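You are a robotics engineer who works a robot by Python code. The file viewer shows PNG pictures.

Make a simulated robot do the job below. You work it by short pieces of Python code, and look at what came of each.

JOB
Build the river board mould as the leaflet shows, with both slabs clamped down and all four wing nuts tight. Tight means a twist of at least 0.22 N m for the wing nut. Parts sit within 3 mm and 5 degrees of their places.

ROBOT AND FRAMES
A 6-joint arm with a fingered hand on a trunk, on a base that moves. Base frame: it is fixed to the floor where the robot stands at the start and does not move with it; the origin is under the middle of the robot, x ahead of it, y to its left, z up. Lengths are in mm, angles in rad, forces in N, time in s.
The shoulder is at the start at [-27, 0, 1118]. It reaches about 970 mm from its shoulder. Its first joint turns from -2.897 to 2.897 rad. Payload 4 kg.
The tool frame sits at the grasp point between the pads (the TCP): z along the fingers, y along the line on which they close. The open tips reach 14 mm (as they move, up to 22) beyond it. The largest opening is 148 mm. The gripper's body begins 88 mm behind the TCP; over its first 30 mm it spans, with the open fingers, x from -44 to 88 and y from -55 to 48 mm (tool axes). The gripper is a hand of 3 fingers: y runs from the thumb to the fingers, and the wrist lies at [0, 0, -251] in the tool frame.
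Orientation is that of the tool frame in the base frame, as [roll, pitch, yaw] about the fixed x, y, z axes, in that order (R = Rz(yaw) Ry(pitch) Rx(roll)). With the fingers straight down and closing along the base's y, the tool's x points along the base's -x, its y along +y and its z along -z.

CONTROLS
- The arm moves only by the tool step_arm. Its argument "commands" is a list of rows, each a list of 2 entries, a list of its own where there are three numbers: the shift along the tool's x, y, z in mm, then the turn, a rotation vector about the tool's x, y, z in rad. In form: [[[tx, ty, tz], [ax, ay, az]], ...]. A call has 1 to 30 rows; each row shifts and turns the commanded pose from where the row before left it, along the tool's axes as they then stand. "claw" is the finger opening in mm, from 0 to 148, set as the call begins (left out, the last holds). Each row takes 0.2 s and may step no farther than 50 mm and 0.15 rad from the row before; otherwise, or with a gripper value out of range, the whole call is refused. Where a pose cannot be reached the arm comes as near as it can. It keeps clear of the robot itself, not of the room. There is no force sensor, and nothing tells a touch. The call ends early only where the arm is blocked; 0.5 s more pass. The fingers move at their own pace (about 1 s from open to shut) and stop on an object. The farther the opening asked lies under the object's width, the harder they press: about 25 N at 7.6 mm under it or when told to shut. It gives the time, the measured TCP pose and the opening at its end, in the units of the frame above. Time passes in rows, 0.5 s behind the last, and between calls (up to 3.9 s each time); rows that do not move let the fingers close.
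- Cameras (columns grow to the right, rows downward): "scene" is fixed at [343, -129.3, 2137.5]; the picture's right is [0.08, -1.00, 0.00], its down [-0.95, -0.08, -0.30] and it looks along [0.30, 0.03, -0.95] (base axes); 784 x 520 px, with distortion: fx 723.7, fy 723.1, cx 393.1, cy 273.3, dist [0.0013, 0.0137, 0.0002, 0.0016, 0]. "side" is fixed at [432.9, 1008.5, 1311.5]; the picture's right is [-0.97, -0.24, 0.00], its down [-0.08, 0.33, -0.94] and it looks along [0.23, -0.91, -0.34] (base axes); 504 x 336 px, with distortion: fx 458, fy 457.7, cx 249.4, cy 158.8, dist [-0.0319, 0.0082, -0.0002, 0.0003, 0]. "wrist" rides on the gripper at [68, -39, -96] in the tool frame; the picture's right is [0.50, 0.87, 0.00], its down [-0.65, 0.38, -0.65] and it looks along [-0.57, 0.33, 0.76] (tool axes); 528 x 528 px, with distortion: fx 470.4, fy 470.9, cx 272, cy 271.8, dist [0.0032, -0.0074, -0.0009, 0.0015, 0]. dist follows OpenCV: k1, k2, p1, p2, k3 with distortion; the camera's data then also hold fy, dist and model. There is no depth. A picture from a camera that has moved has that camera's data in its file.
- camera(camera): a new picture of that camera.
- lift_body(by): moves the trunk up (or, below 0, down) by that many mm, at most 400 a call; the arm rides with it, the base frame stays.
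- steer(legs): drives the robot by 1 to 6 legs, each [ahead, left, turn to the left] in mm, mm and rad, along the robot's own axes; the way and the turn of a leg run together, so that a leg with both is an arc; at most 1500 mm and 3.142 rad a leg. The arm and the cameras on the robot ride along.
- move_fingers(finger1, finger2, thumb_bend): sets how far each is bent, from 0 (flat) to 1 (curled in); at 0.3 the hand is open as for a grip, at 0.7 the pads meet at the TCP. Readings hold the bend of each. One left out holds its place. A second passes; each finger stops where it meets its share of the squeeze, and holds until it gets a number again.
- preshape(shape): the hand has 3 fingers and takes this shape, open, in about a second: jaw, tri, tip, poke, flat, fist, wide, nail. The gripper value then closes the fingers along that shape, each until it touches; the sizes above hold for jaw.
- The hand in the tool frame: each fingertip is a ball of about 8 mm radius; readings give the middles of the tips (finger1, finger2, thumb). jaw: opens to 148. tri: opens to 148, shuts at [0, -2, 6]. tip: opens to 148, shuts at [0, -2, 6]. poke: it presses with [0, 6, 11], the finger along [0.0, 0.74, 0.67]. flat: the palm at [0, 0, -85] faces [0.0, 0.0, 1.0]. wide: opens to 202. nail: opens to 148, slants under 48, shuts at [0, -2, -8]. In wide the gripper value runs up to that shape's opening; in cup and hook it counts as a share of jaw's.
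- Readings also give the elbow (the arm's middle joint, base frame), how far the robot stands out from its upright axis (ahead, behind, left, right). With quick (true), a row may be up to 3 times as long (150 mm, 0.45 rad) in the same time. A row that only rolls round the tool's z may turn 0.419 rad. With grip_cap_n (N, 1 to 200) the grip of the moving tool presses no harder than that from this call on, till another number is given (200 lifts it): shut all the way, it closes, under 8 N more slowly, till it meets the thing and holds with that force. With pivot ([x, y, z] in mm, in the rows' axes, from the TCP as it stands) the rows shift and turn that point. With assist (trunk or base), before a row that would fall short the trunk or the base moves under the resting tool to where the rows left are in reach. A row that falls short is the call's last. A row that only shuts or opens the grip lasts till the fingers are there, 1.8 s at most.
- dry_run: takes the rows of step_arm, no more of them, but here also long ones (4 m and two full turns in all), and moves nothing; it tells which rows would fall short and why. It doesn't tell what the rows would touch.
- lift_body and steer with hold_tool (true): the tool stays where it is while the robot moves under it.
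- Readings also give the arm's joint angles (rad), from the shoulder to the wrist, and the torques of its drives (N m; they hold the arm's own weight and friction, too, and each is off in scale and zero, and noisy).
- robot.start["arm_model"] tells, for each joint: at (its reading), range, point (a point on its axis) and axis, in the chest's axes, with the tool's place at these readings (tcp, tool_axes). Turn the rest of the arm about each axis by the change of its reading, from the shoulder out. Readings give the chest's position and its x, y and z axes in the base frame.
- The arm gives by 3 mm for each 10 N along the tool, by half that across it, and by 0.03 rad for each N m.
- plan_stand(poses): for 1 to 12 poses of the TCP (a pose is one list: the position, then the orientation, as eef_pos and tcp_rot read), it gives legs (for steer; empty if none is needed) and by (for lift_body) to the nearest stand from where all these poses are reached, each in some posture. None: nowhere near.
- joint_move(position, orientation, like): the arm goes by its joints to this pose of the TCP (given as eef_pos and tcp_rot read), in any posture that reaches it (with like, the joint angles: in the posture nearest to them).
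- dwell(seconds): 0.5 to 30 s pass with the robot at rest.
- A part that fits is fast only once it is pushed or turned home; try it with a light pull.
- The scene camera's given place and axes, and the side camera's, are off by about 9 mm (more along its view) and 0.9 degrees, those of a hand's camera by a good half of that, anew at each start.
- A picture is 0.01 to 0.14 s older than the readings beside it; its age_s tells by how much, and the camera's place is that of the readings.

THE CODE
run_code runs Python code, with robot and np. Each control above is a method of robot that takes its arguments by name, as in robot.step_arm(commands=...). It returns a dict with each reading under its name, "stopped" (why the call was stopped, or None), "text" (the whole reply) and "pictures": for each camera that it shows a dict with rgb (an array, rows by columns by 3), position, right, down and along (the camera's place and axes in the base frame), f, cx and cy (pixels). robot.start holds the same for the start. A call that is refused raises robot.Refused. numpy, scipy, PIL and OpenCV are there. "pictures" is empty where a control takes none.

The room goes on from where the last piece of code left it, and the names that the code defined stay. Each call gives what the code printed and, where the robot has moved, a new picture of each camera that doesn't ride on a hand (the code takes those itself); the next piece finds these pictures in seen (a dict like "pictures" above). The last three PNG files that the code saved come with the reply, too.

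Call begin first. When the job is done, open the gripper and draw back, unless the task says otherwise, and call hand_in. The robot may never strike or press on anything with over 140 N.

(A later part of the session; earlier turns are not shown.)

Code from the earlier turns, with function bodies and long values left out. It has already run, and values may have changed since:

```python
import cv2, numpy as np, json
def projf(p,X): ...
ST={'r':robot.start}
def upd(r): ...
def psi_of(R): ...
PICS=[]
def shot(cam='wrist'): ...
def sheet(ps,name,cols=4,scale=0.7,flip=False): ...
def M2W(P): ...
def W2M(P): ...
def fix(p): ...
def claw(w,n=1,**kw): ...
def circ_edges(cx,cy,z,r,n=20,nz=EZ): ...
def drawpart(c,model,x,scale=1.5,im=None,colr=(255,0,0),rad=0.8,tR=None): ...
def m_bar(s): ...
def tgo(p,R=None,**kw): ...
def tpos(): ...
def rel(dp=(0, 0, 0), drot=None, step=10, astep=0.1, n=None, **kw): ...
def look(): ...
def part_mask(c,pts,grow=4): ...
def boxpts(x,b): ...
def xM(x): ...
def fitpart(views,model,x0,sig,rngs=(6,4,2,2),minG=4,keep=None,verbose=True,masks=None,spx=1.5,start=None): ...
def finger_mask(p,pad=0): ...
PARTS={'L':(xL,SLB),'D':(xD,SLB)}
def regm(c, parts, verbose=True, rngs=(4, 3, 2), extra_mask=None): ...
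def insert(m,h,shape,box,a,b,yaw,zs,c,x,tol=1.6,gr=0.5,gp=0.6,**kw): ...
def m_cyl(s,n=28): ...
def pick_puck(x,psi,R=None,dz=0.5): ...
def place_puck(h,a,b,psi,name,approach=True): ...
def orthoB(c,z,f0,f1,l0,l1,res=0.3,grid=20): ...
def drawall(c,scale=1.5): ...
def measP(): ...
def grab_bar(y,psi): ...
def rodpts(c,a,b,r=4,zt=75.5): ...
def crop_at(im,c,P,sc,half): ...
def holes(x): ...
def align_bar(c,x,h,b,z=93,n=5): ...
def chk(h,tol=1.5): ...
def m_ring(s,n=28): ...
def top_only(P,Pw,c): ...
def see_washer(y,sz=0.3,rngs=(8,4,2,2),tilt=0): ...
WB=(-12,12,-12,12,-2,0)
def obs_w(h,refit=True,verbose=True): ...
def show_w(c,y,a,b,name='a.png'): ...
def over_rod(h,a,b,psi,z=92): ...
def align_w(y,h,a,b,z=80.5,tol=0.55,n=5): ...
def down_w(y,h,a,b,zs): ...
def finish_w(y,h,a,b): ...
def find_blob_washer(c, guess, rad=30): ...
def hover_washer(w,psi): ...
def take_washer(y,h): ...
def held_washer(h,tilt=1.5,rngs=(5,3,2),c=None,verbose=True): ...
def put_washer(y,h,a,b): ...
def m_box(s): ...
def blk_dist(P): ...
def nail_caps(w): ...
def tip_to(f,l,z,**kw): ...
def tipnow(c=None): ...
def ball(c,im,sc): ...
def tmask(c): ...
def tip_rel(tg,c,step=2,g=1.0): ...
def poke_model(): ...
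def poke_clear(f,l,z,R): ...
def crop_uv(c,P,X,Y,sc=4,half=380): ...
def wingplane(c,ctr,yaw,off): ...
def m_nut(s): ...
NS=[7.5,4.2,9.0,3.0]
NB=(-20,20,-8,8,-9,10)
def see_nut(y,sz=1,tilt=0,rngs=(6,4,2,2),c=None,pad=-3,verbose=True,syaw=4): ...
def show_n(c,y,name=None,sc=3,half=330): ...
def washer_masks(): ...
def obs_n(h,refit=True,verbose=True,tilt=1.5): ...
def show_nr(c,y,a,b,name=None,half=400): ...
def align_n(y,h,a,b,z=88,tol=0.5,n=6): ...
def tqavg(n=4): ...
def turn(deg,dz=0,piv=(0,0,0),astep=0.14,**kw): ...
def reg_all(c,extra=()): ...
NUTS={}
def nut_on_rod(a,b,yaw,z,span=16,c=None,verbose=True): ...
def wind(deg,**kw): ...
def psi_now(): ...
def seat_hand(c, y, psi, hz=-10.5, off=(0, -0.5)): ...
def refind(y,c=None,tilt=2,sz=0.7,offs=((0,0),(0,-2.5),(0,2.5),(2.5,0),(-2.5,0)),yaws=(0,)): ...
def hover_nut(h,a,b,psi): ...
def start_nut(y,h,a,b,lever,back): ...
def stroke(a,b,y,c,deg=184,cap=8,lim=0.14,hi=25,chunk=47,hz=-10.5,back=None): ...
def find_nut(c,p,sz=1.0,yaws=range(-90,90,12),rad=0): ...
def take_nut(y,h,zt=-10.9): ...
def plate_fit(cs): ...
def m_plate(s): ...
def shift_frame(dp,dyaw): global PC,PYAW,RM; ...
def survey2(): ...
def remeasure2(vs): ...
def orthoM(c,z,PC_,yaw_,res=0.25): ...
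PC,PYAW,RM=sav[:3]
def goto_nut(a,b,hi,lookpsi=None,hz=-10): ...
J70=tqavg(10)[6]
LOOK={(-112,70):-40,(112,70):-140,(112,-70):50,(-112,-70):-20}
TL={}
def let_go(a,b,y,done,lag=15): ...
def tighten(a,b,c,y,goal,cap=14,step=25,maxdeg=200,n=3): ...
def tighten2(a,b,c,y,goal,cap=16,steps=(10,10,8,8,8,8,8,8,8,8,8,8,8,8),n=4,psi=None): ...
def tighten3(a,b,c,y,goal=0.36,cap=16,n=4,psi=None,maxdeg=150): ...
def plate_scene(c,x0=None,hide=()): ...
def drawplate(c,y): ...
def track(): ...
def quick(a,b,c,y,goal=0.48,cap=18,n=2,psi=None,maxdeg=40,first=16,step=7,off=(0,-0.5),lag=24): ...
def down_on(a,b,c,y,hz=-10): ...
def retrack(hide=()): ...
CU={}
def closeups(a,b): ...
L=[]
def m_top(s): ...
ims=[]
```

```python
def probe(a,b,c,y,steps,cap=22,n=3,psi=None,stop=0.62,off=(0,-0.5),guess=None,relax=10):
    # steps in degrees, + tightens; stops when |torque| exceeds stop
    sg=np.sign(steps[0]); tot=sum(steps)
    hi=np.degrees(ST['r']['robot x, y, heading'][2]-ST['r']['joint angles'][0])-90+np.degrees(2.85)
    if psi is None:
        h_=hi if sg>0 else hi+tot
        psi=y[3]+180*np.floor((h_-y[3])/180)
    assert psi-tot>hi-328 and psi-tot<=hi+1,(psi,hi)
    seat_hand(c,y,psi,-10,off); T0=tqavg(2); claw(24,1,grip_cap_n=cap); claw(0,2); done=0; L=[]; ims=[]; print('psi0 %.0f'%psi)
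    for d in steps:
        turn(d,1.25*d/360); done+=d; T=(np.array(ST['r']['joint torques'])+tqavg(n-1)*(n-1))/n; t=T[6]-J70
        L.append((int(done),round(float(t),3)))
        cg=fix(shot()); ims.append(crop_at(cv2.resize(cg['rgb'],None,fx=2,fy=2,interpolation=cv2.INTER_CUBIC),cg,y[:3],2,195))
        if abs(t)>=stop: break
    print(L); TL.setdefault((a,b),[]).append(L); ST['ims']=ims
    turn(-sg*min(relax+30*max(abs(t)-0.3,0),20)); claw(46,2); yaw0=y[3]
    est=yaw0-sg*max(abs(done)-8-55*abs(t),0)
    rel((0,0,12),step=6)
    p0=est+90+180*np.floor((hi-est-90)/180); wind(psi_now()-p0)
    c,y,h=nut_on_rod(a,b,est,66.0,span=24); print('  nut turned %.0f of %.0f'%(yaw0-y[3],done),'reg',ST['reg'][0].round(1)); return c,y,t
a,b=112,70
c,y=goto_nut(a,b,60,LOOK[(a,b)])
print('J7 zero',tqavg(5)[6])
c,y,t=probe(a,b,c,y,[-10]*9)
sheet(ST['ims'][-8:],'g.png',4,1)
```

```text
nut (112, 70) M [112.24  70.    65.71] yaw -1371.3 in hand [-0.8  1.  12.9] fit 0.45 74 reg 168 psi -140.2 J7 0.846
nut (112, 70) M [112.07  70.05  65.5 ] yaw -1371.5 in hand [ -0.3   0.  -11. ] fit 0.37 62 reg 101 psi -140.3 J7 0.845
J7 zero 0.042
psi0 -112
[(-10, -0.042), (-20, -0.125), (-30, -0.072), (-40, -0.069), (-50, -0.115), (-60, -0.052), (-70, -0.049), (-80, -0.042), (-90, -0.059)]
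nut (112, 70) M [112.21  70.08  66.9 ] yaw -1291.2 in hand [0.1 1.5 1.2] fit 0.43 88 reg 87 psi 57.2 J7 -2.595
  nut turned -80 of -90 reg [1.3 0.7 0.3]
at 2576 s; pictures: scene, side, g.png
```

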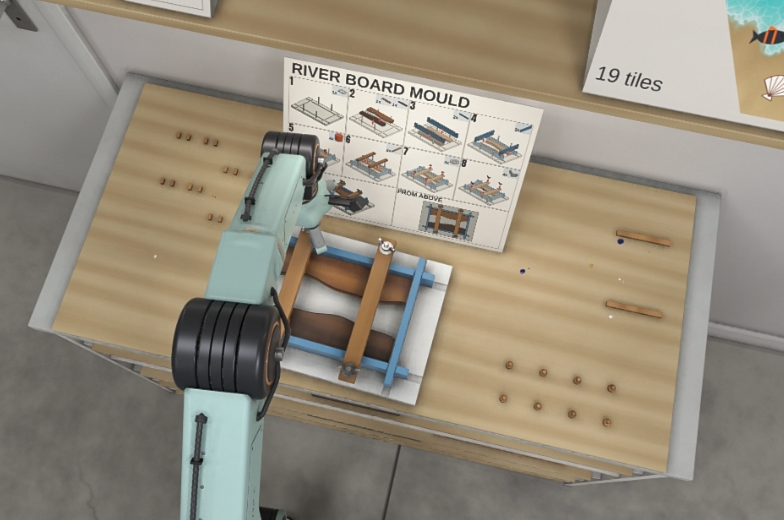

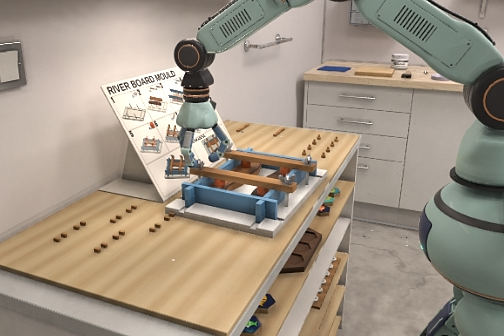

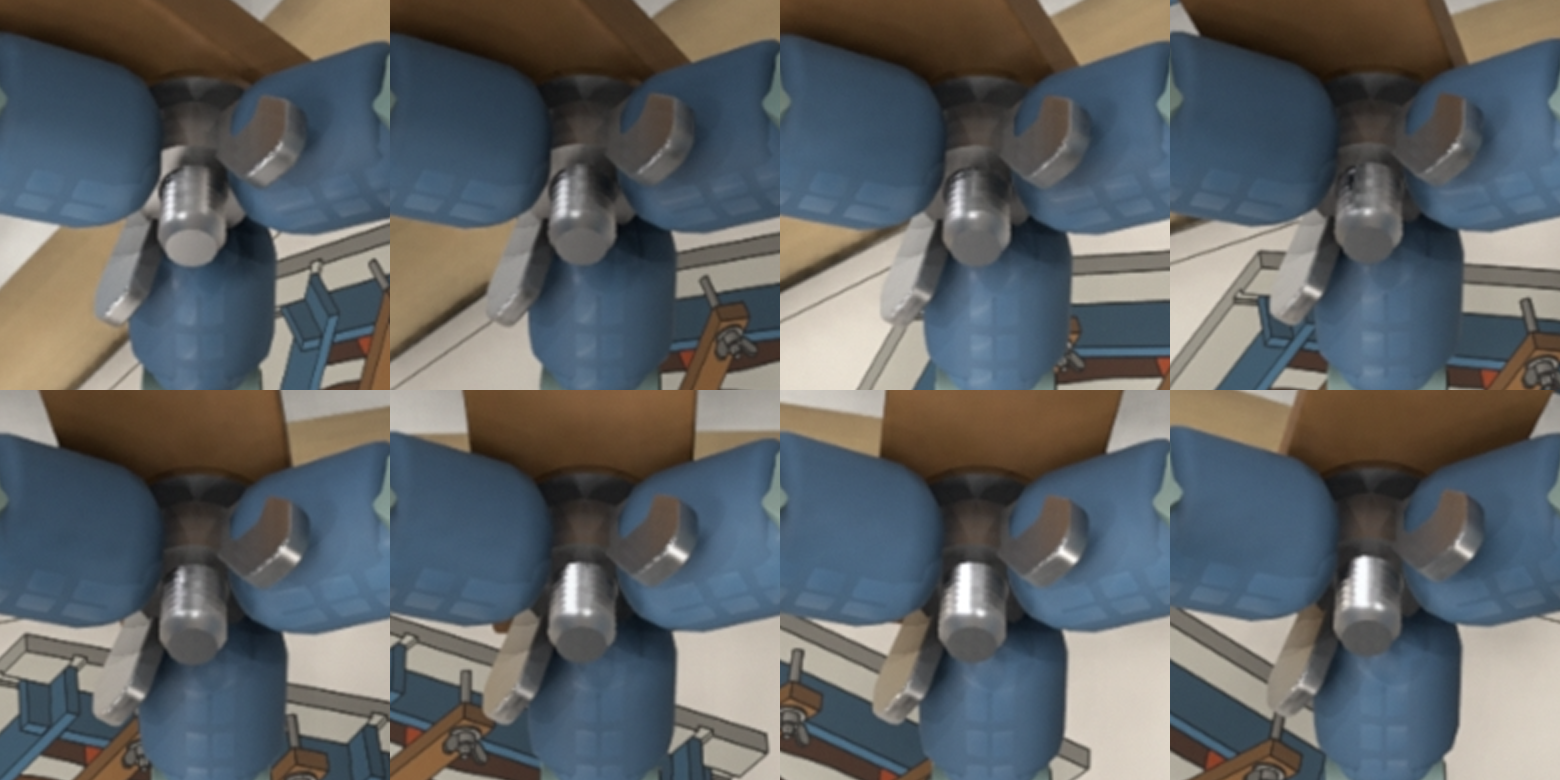

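```python
c,y=down_on(a,b,c,y)
c,y,t=probe(a,b,c,y,[15,15,15,10,10,8,8,8,6,6,6,6,6,6,6,6],n=4,cap=25,stop=0.58)
sheet(ST['ims'][-12:],'g.png',4,1)
```

```text
nut (112, 70) M [112.19  70.24  66.78] yaw -1291.6 in hand [  0.2  -0.7 -10.1] fit 0.43 97 reg 80 psi 57.2 J7 -2.594
psi0 -32
[(15, 0.106), (30, 0.153), (45, 0.173), (55, 0.093), (65, 0.183), (73, 0.176), (81, 0.196), (89, 0.226), (95, 0.29), (101, 0.278), (107, 0.443), (113, 0.491), (119, 0.573), (125, 0.578), (131, 0.545), (137, 0.678)]
nut (112, 70) M [112.03  70.68  66.44] yaw -1371.5 in hand [1.4 0.4 3.5] fit 0.34 88 reg 75 psi -33.3 J7 -1.019
  nut turned 80 of 137 reg [ 0.8 -0.9  0.1]
at 2624 s; pictures: scene, side, g.png
```

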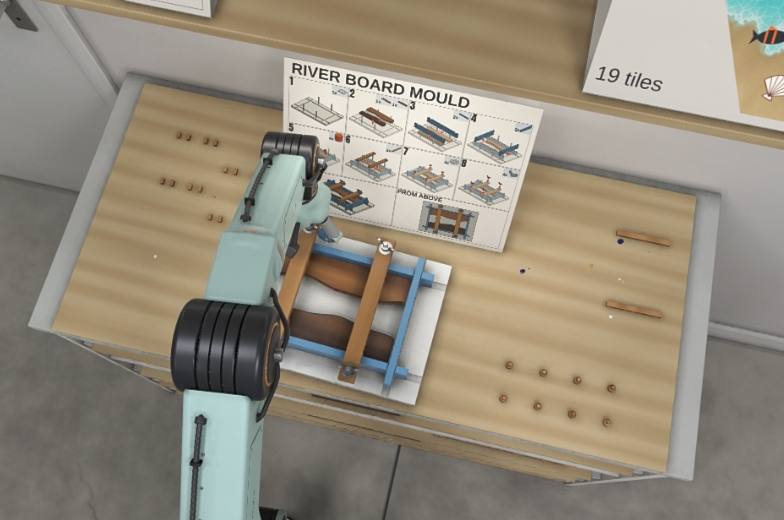

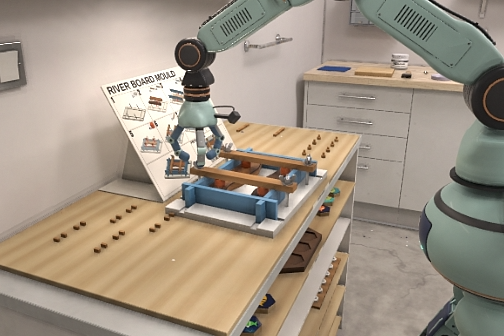

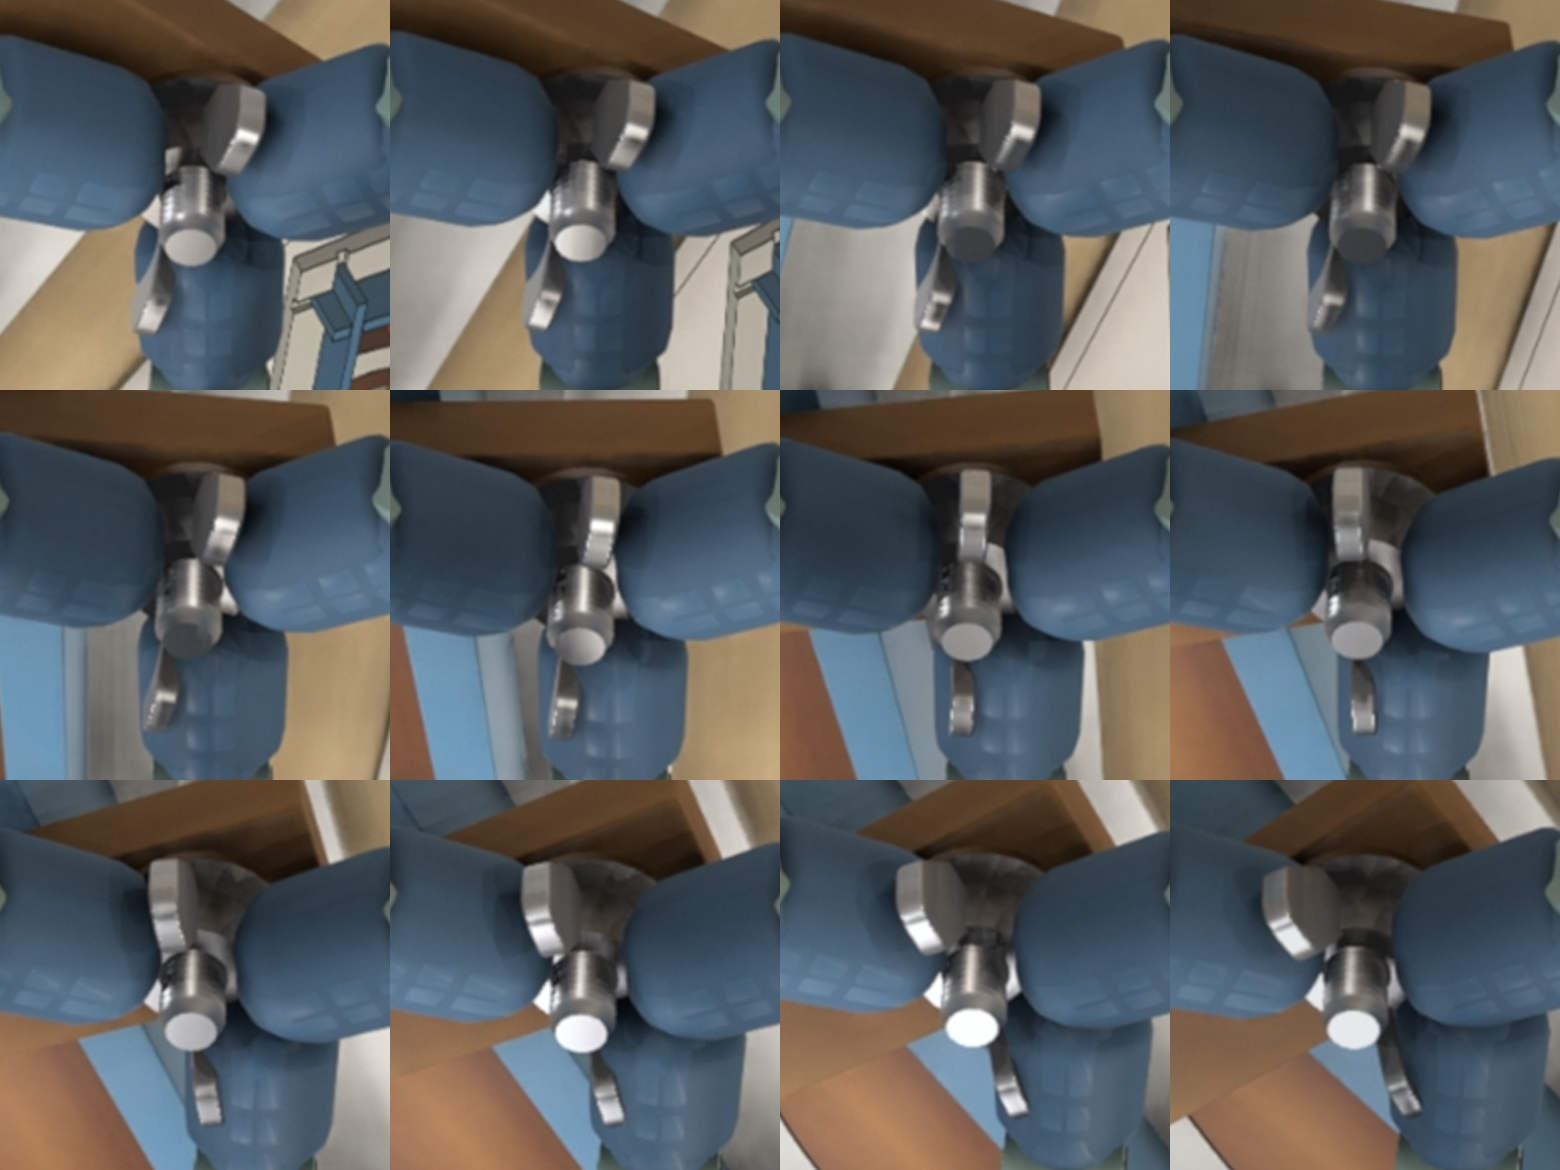

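```python
rel((0,0,20),step=8); tgo(np.r_[tpos()[:2],1005],step=20)
retrack([(160,100,345,420)])
a,b=-112,70
c,y=goto_nut(a,b,60,LOOK[(a,b)])
c,y,t=probe(a,b,c,y,[-10,-10,-10,-10,-10,-15,-15,-20,-20,-20],cap=25,stop=0.8)
sheet(ST['ims'][-12:],'g.png',4,1)
```

```text
plate [-9.14  4.04 -1.3 ] step [-0.67  0.96] 0.18 (np.float64(0.08437542589343328), 192)
nut (-112, 70) M [-112.06   70.29   66.26] yaw -1594.5 in hand [ 0.  -0.5 13. ] fit 0.42 91 reg 273 psi -40.0 J7 -0.782
nut (-112, 70) M [-112.05   70.38   66.22] yaw -1594.7 in hand [ 0.8  0.1 -9.6] fit 0.46 83 reg 301 psi -40.0 J7 -0.784
psi0 -155
[(-10, -0.112), (-20, -0.162), (-30, -0.395), (-40, -0.392), (-50, -0.352), (-65, -0.299), (-80, -0.269), (-100, -0.192), (-120, -0.215), (-140, -0.179)]
nut (-112, 70) M [-112.07   69.98   66.54] yaw -1478.8 in hand [0.7 0.8 2.2] fit 0.36 91 reg 109 psi 57.5 J7 -2.487
  nut turned -116 of -140 reg [ 0.1  0.2 -0.2]
at 2661 s; pictures: scene, side, g.png
```

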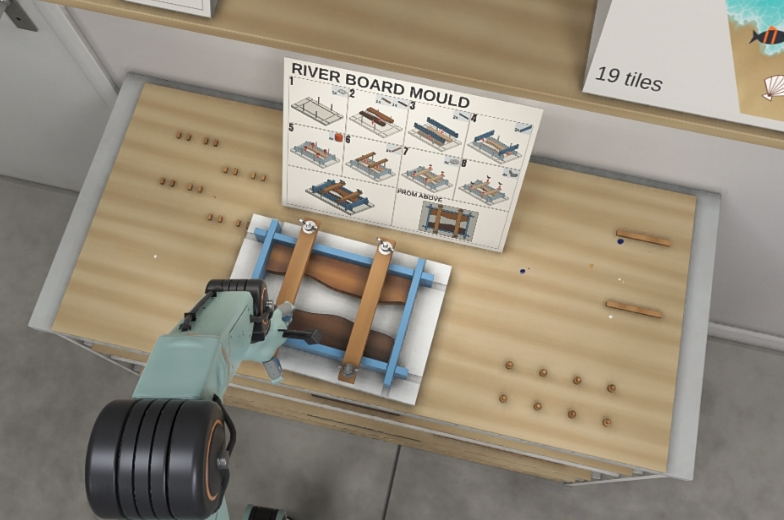

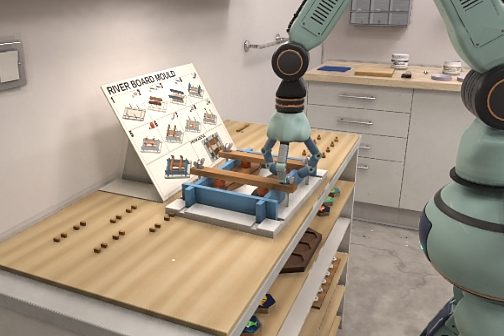

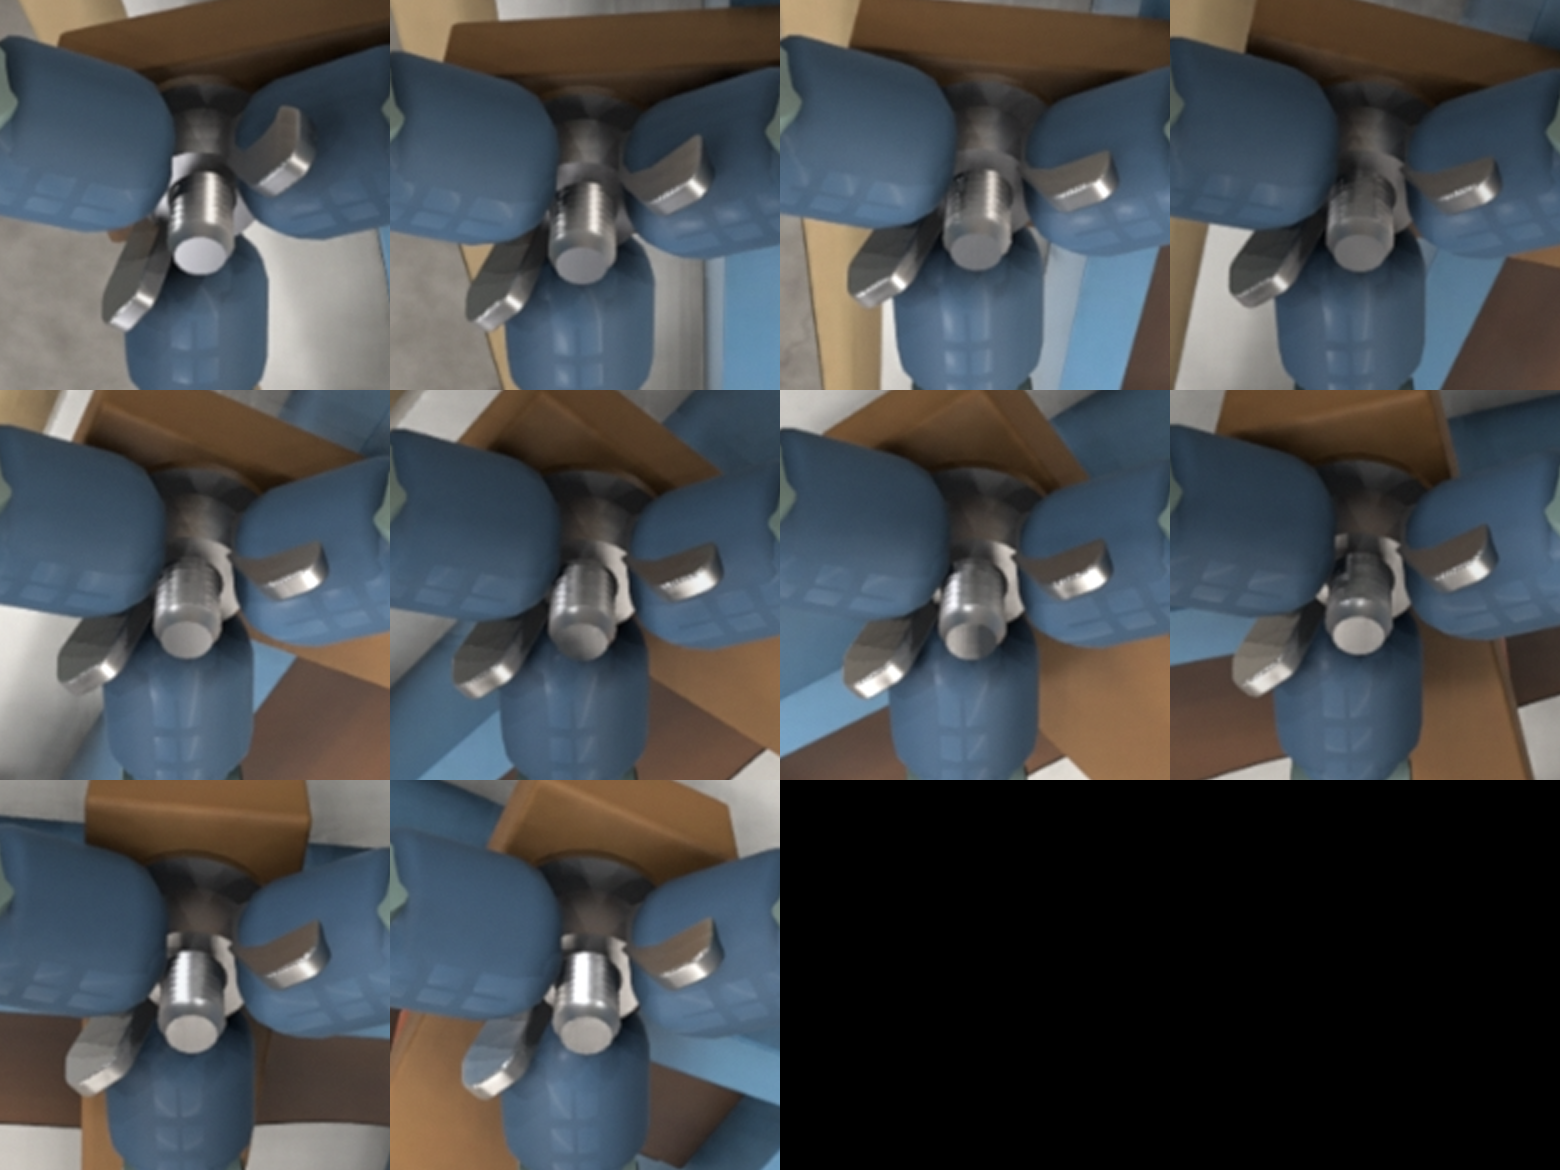

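```python
print(len(PICS)); 
idx=[p['id'] for p in PICS if p['cam']=='wrist' and p['r'].get('shape')=='jaw' and np.linalg.norm(W2M(p['tp'])[:2])<260 and p['tp'][2]>975]
print(idx)
print(list(PICS[-1]['r'].keys()))
```

```text
947
[1, 2, 3, 4, 5, 6, 7, 8, 9, 10, 11, 12, 13, 14, 15, 16, 17, 18, 19, 21, 23, 57, 61, 62, 63, 64, 81, 82, 97, 98, 99, 100, 101, 102, 103, 104, 105, 106, 107, 108, 109, 110, 111, 112, 113, 114, 115, 116, 117, 118, 119, 120, 121, 122, 123, 124, 125, 126, 127, 128, 129, 130, 131, 132, 133, 134, 135, 136, 137, 138, 139, 140, 141, 142, 143, 144, 152, 153, 183, 207, 208, 209, 248, 249, 250, 284, 285, 329, 330, 331, 332, 340, 354, 355, 356, 357, 373, 374, 408, 418, 419, 422, 464, 465, 754, 755, 756, 757, 758, 883, 884, 885, 886, 887]
['stopped', 'text', 'time_s', 'eef_pos', 'tcp_rot', 'width', 'shape', 'bend', 'fingertips', 'joint angles', 'joint torques', 'elbow', 'trunk travel left (down, up)', 'robot x, y, heading', 'stands out', 'chest position', 'chest axes']
at 2661 s; pictures: none, as the robot has not moved
```

```python
print([(i,round(PICS[i]['r']['time_s'])) for i in (329,332,340,354,357,373,374,408,418,419,422,464,465,754,758,883,887)])
import copy
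def with_frame(p,yaw,fn):
    global PC,PYAW,RM
    sv=(PC.copy(),PYAW,RM.copy(),dict(PARTS),{k:v.copy() for k,v in NUTS.items()})
    shift_frame(np.r_[p,PC[2]]-PC,yaw-PYAW)
    try: return fn()
    finally:
        PC,PYAW,RM=sv[:3]; PARTS.clear(); PARTS.update(sv[3]); NUTS.clear(); NUTS.update(sv[4])
def barfit(ids,keys=('BL','BR')):
    vs=[reg_all(fix(PICS[i])) for i in ids]
    nm=lambda c:np.any([part_mask(c,boxpts(y_,NB),2)|part_mask(c,boxpts(np.r_[M2W([a_,b_,57]),0,0,0],WB),2) for (a_,b_),y_ in NUTS.items()],0)
    for k in keys:
        y_=fitpart(vs,m_bar,PARTS[k][0],[1,1,1,0.5,0.5,1]+[0]*5,rngs=(4,3,2),masks=[finger_mask(c)|nm(c) for c in vs],verbose=False); m=xM(y_)
        print(ids,k,m[:6].round(2),'top at front rod %.2f back rod %.2f'%(m[2]+112*np.radians(m[4]),m[2]-112*np.radians(m[4])),'%.2f %d'%ST['fit'])
with_frame([688.57,-7.71],-10.13,lambda:barfit([354,355,356,357]))
with_frame([687.39,-7.27],-10.25,lambda:barfit([754,755,756,757,758]))
with_frame([680.1,-4.63],-11.61,lambda:barfit([883,884,885,886,887]))
```

```text
[(329, 824), (332, 835), (340, 854), (354, 878), (357, 890), (373, 927), (374, 930), (408, 948), (418, 982), (419, 985), (422, 987), (464, 1012), (465, 1015), (754, 1974), (758, 1987), (883, 2468), (887, 2481)]
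[354, 355, 356, 357] BL [-0.64 68.68 54.78  0.17  0.34  0.26] top at front rod 55.44 back rod 54.11 0.55 106
[354, 355, 356, 357] BR [  0.27 -70.1   57.57  -0.13   0.18  -1.4 ] top at front rod 57.92 back rod 57.21 0.61 124
[754, 755, 756, 757, 758] BL [-0.16 69.57 55.02 -0.   -0.13  0.72] top at front rod 54.75 back rod 55.28 0.21 1100
[754, 755, 756, 757, 758] BR [  0.18 -69.85  54.99   0.18  -0.14  -0.59] top at front rod 54.72 back rod 55.25 0.15 1089
[883, 884, 885, 886, 887] BL [-0.02 69.47 54.84  0.02 -0.08  0.7 ] top at front rod 54.67 back rod 55.00 0.17 1107
[883, 884, 885, 886, 887] BR [  0.29 -69.74  54.86   0.06  -0.09  -0.47] top at front rod 54.68 back rod 55.03 0.12 1089
at 2661 s; pictures: none, as the robot has not moved
```

```python
c,y=down_on(a,b,c,y)
c,y,t=probe(a,b,c,y,[-20]*7,cap=14,stop=0.8)
a,b=112,70
c,y=goto_nut(a,b,60,LOOK[(a,b)])
c,y,t=probe(a,b,c,y,[-10,-10,-20,-20,-20,-20,-20,-20],cap=14,stop=0.8)
print({k:round(v[3],1) for k,v in NUTS.items()})
```

```text
nut (-112, 70) M [-112.11   69.89   66.45] yaw -1478.5 in hand [-0.5 -0.3 -9.6] fit 0.44 88 reg 100 psi 57.4 J7 -2.485
psi0 -218
[(-20, -0.022), (-40, -0.102), (-60, -0.055), (-80, -0.092), (-100, -0.009), (-120, -0.062), (-140, -0.042)]
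nut (-112, 70) M [-112.01   70.08   66.93] yaw -1346.4 in hand [-0.7  0.1  1. ] fit 0.42 88 reg 299 psi 0.8 J7 -1.501
  nut turned -132 of -140 reg [1.  0.2 0.7]
nut (112, 70) M [112.12  70.04  65.75] yaw -1371.7 in hand [-0.4  0.3 14.6] fit 0.34 75 reg 170 psi -139.8 J7 0.853
nut (112, 70) M [112.14  70.04  65.61] yaw -1371.7 in hand [-0.5 -1.1 -9.1] fit 0.30 66 reg 115 psi -139.8 J7 0.852
psi0 -112
[(-10, -0.019), (-20, -0.072), (-40, -0.085), (-60, -0.079), (-80, -0.049), (-100, -0.045), (-120, -0.055), (-140, -0.079)]
nut (112, 70) M [112.25  70.37  66.5 ] yaw -1247.0 in hand [ 0.6 -0.7  1.2] fit 0.38 82 reg 72 psi -73.8 J7 -0.298
  nut turned -125 of -140 reg [ 0.9 -0.5 -0.5]
{(-112, 70): np.float64(-1346.4), (112, 70): np.float64(-1247.0), (112, -70): np.float64(-1384.9), (-112, -70): np.float64(-1536.3)}
at 2724 s; pictures: scene, side
```

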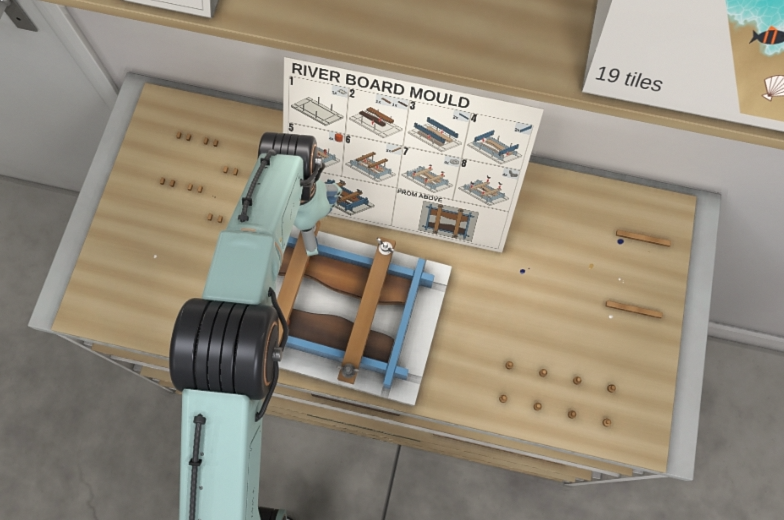

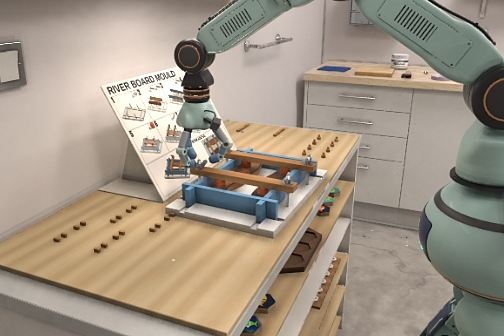

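```python
rel((0,0,20),step=8); tgo(np.r_[tpos()[:2],1005],step=20)
retrack([(160,100,345,420)])
upd(robot.preshape(shape='jaw')); claw(148)
vs=survey2(); barfit([v['id'] for v in vs]); remeasure2(vs)
sheet([v['rgb'] for v in vs],'sv.png',3,1)
```

```text
plate [-9.59  4.2  -1.3 ] step [-0.45  0.16] 0.0 (np.float64(0.11042511414669212), 192)
[968, 969, 970, 971, 972] BL [-0.15 69.49 54.95 -0.01  0.02  0.79] top at front rod 54.99 back rod 54.91 0.20 1161
[968, 969, 970, 971, 972] BR [  0.18 -69.72  54.73   0.01  -0.08  -0.38] top at front rod 54.58 back rod 54.88 0.14 1091
BL [-0.15 69.49 54.95 -0.01  0.02  0.79] 0.20 1161
BR [  0.18 -69.72  54.73   0.01  -0.08  -0.38] 0.14 1091
W1 [86.57  0.62 40.01 90.02 -0.01 -0.33] 0.15 870
W2 [-85.63  -0.01  40.31  89.96   0.02  -0.04] 0.15 804
S1 [   0.7  -136.07   39.86    0.13   -0.03   -0.28] 0.10 579
S2 [  0.37 136.32  40.12   0.05  -0.01   0.08] 0.16 461
PBL [56.02 70.49 40.11] 0.87 31
PBR [ 55.99 -70.3   40.03] 0.33 34
PFL [-55.77  70.07  40.51] 0.40 35
PFR [-56.15 -69.39  40.2 ] 0.33 32
at 2742 s; pictures: scene, side, sv.png
```

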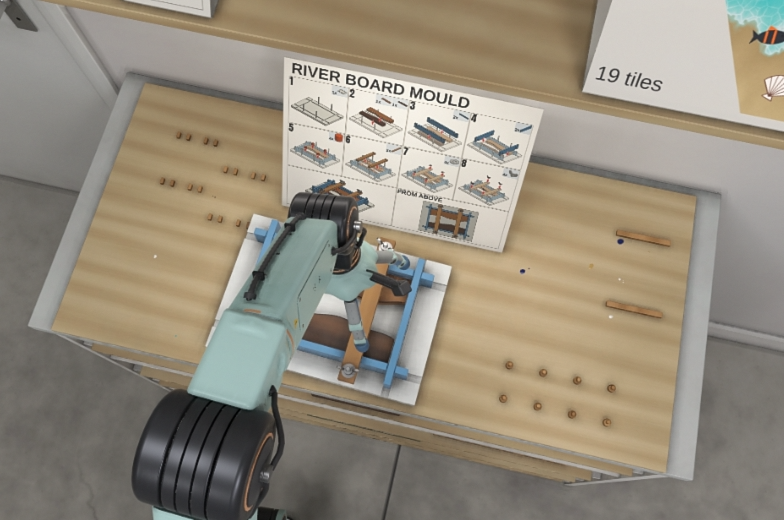

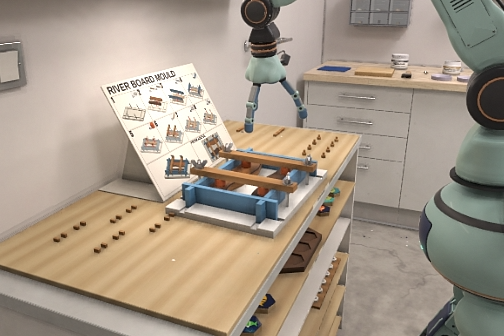

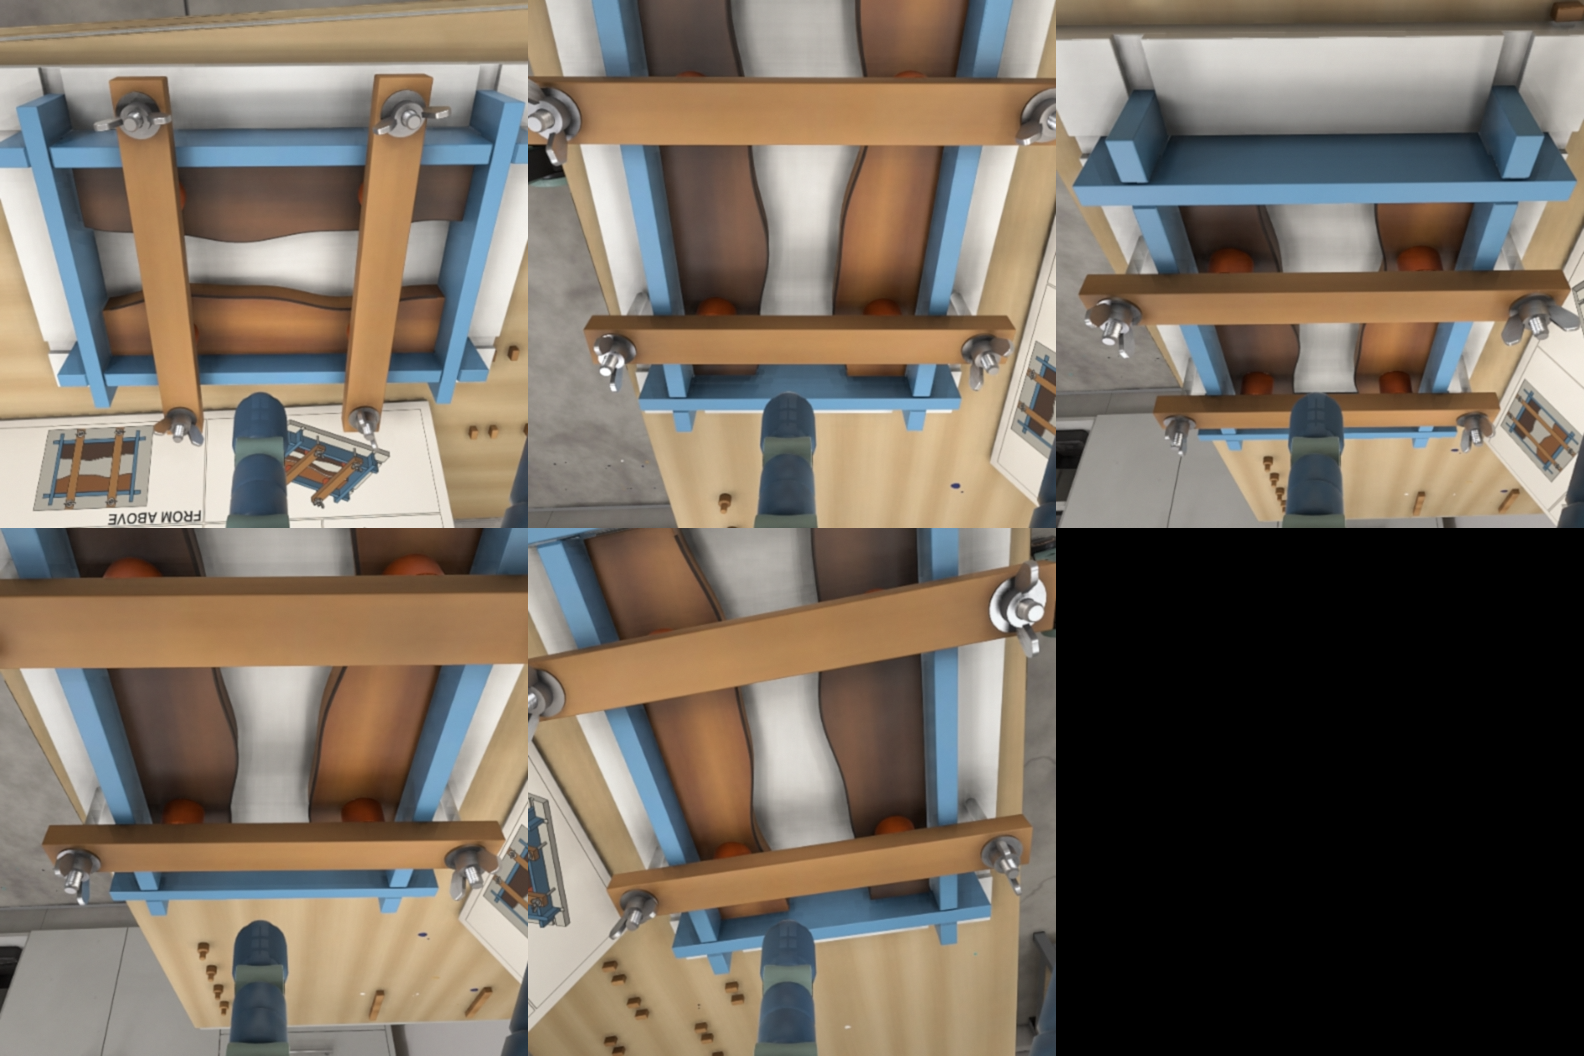

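```python
a,b=112,70
c,y=goto_nut(a,b,60,LOOK[(a,b)])
c,y,t=probe(a,b,c,y,[30,30,20,20,10,10,10,10,10,10,10],n=3,cap=18,stop=0.4)
sheet(ST['ims'][-8:],'g.png',4,1)
```

```text
nut (112, 70) M [112.16  69.96  66.1 ] yaw -1247.3 in hand [-0.1 -0.3 13.6] fit 0.38 89 reg 168 psi -140.0 J7 0.846
nut (112, 70) M [112.07  70.02  66.18] yaw -1247.3 in hand [-0.5 -0.5 -9.3] fit 0.41 92 reg 114 psi -140.0 J7 0.846
psi0 13
[(30, 0.041), (60, 0.048), (80, 0.068), (100, 0.091), (110, 0.048), (120, 0.061), (130, 0.098), (140, 0.191), (150, 0.315), (160, 0.455)]
nut (112, 70) M [112.05  69.98  66.85] yaw -1371.7 in hand [0.7 0.2 1.9] fit 0.39 89 reg 52 psi -24.1 J7 -1.178
  nut turned 124 of 160 reg [0.7 0.1 0. ]
at 2785 s; pictures: scene, side, g.png
```

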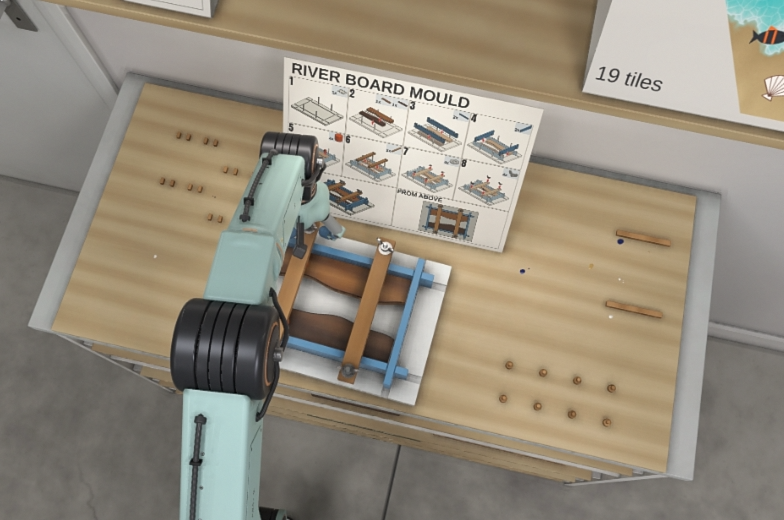

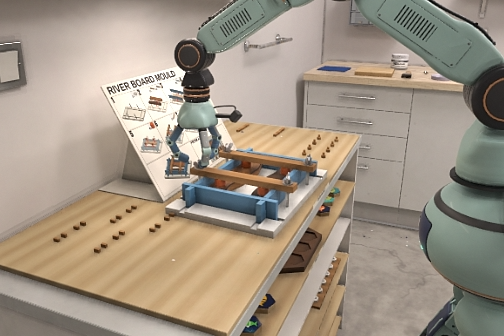

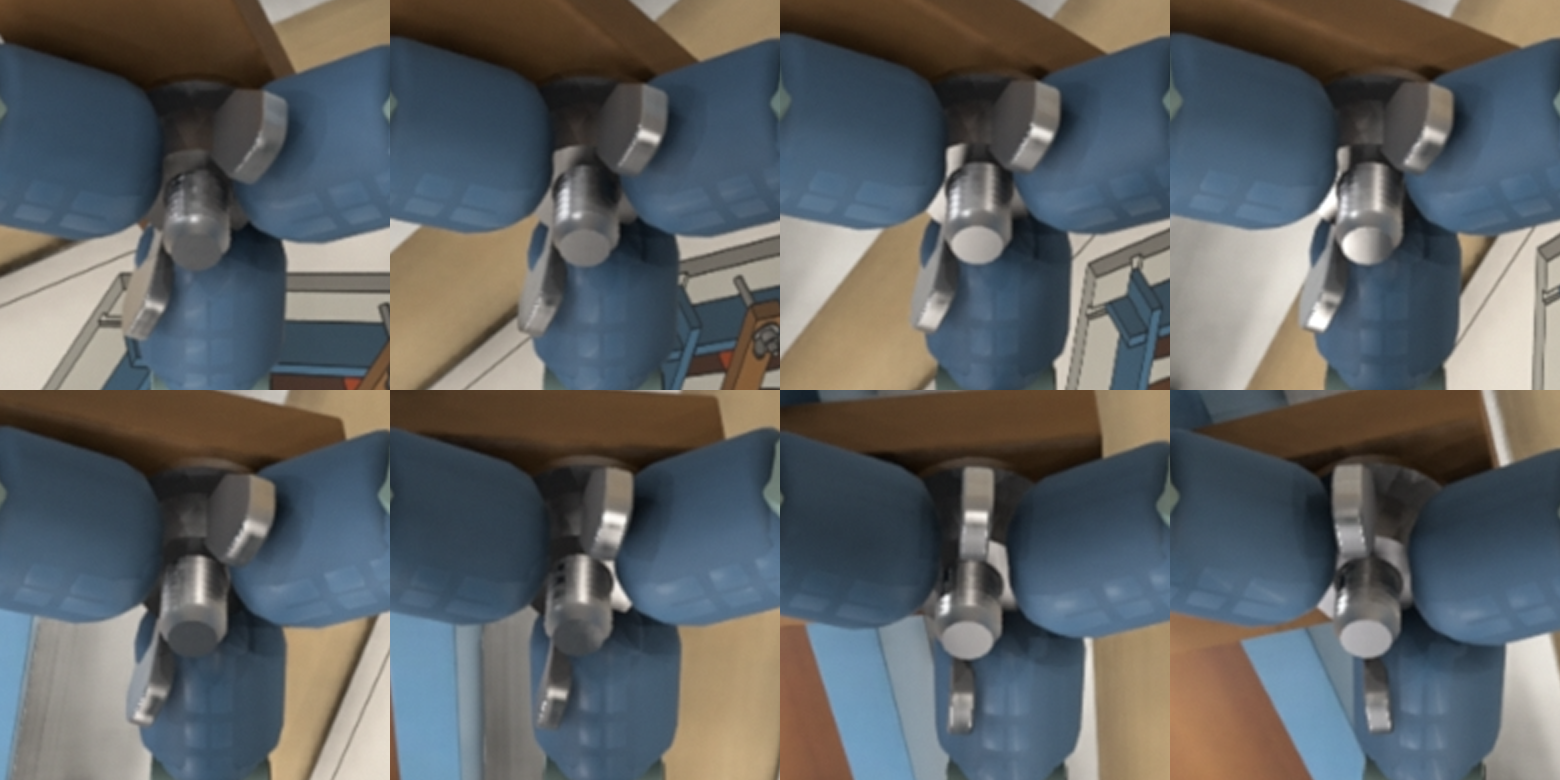

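```python
for i in range(3):
    c,y=down_on(a,b,c,y)
    c,y,t=probe(a,b,c,y,[-35]*4,n=2,cap=12,stop=0.8,relax=2)
print({k:round(v[3],1) for k,v in NUTS.items()})
```

```text
nut (112, 70) M [111.87  70.73  66.99] yaw -1371.3 in hand [-0.  -1.1 -9.7] fit 0.50 88 reg 35 psi -24.0 J7 -1.175
psi0 -111
[(-35, -0.112), (-70, -0.092), (-105, -0.012), (-140, -0.022)]
nut (112, 70) M [112.24  70.21  66.36] yaw -1240.3 in hand [ 0.5 -0.2  0.9] fit 0.41 86 reg 81 psi -70.6 J7 -0.367
  nut turned -131 of -140 reg [ 0.8 -0.5 -0.2]
nut (112, 70) M [112.24  70.22  66.52] yaw -1240.3 in hand [ 0.2 -0.3 -9.8] fit 0.39 85 reg 80 psi -70.5 J7 -0.367
psi0 -160
[(-35, 0.013), (-70, -0.057), (-105, -0.037), (-140, -0.042)]
nut (112, 70) M [112.17  70.02  67.31] yaw -1103.1 in hand [0.5 0.9 2. ] fit 0.31 92 reg 90 psi 59.4 J7 -2.632
  nut turned -137 of -140 reg [ 0.9 -0.3 -0.5]
nut (112, 70) M [112.15  70.14  67.23] yaw -1103.1 in hand [ -0.2  -0.7 -10.5] fit 0.34 92 reg 78 psi 59.4 J7 -2.632
psi0 -203
[(-35, -0.077), (-70, -0.007), (-105, -0.007), (-140, -0.052)]
nut (112, 70) M [112.08  70.06  67.89] yaw -970.6 in hand [-0.6  0.5  1.3] fit 0.30 91 reg 120 psi 15.8 J7 -1.876
  nut turned -132 of -140 reg [ 0.6 -0.1  0.2]
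{(-112, 70): np.float64(-1346.4), (112, 70): np.float64(-970.6), (112, -70): np.float64(-1384.9), (-112, -70): np.float64(-1536.3)}
at 2843 s; pictures: scene, side
```

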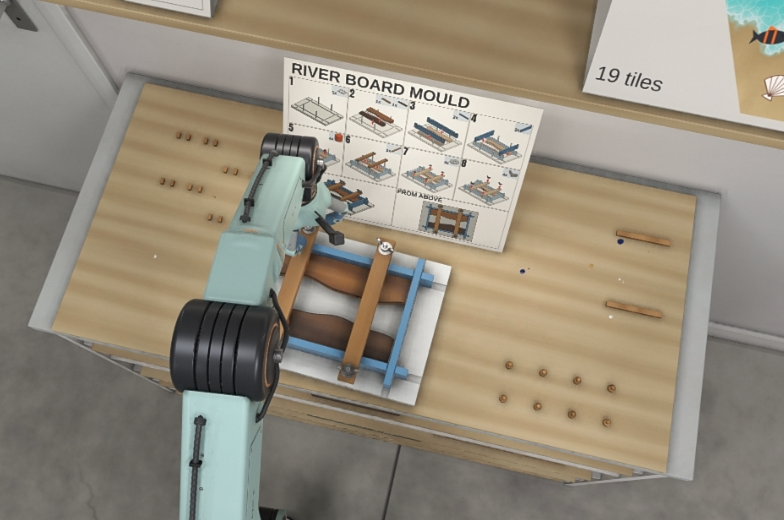

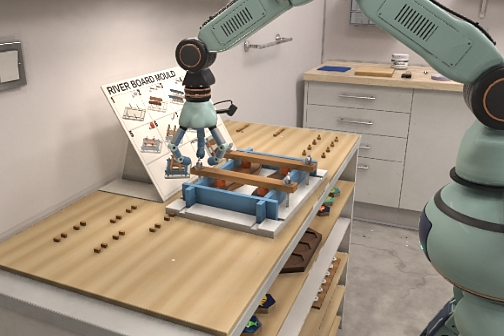

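```python
a,b=-112,70
c,y=goto_nut(a,b,60,LOOK[(a,b)])
c,y,t=probe(a,b,c,y,[35,35,35,35],n=2,cap=14,stop=0.35,relax=3)
c,y=down_on(a,b,c,y)
c,y,t=probe(a,b,c,y,[25,25,20,15,10,10,10,10,10,10],n=3,cap=22,stop=0.55)
print({k:round(v[3],1) for k,v in NUTS.items()})
sheet(ST['ims'][-8:],'g.png',4,1)
```

```text
nut (-112, 70) M [-112.11   70.12   66.83] yaw -1346.2 in hand [ 0.9 -0.8 12.8] fit 0.31 91 reg 276 psi -40.3 J7 -0.764
nut (-112, 70) M [-112.05   70.02   66.79] yaw -1346.2 in hand [ -0.2  -0.1 -10.4] fit 0.31 89 reg 317 psi -40.3 J7 -0.759
psi0 -86
[(35, 0.003), (70, 0.018), (105, 0.003), (140, 0.073)]
nut (-112, 70) M [-112.03   70.12   66.72] yaw -1481.2 in hand [ 1.  -0.   1.6] fit 0.41 81 reg 113 psi 55.8 J7 -2.443
  nut turned 135 of 140 reg [ 1.4 -0.6 -0.3]
nut (-112, 70) M [-112.02   70.1    66.64] yaw -1481.3 in hand [ -0.2   0.2 -10.1] fit 0.48 88 reg 103 psi 55.8 J7 -2.445
psi0 -41
[(25, 0.075), (50, 0.378), (70, 0.628)]
nut (-112, 70) M [-112.03   70.     66.31] yaw -1498.5 in hand [ 0.2 -0.8  2.5] fit 0.35 85 reg 185 psi 21.4 J7 -1.834
  nut turned 17 of 70 reg [ 1.3 -0.3  0.2]
{(-112, 70): np.float64(-1498.5), (112, 70): np.float64(-970.6), (112, -70): np.float64(-1384.9), (-112, -70): np.float64(-1536.3)}
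at 2889 s; pictures: scene, side, g.png
```

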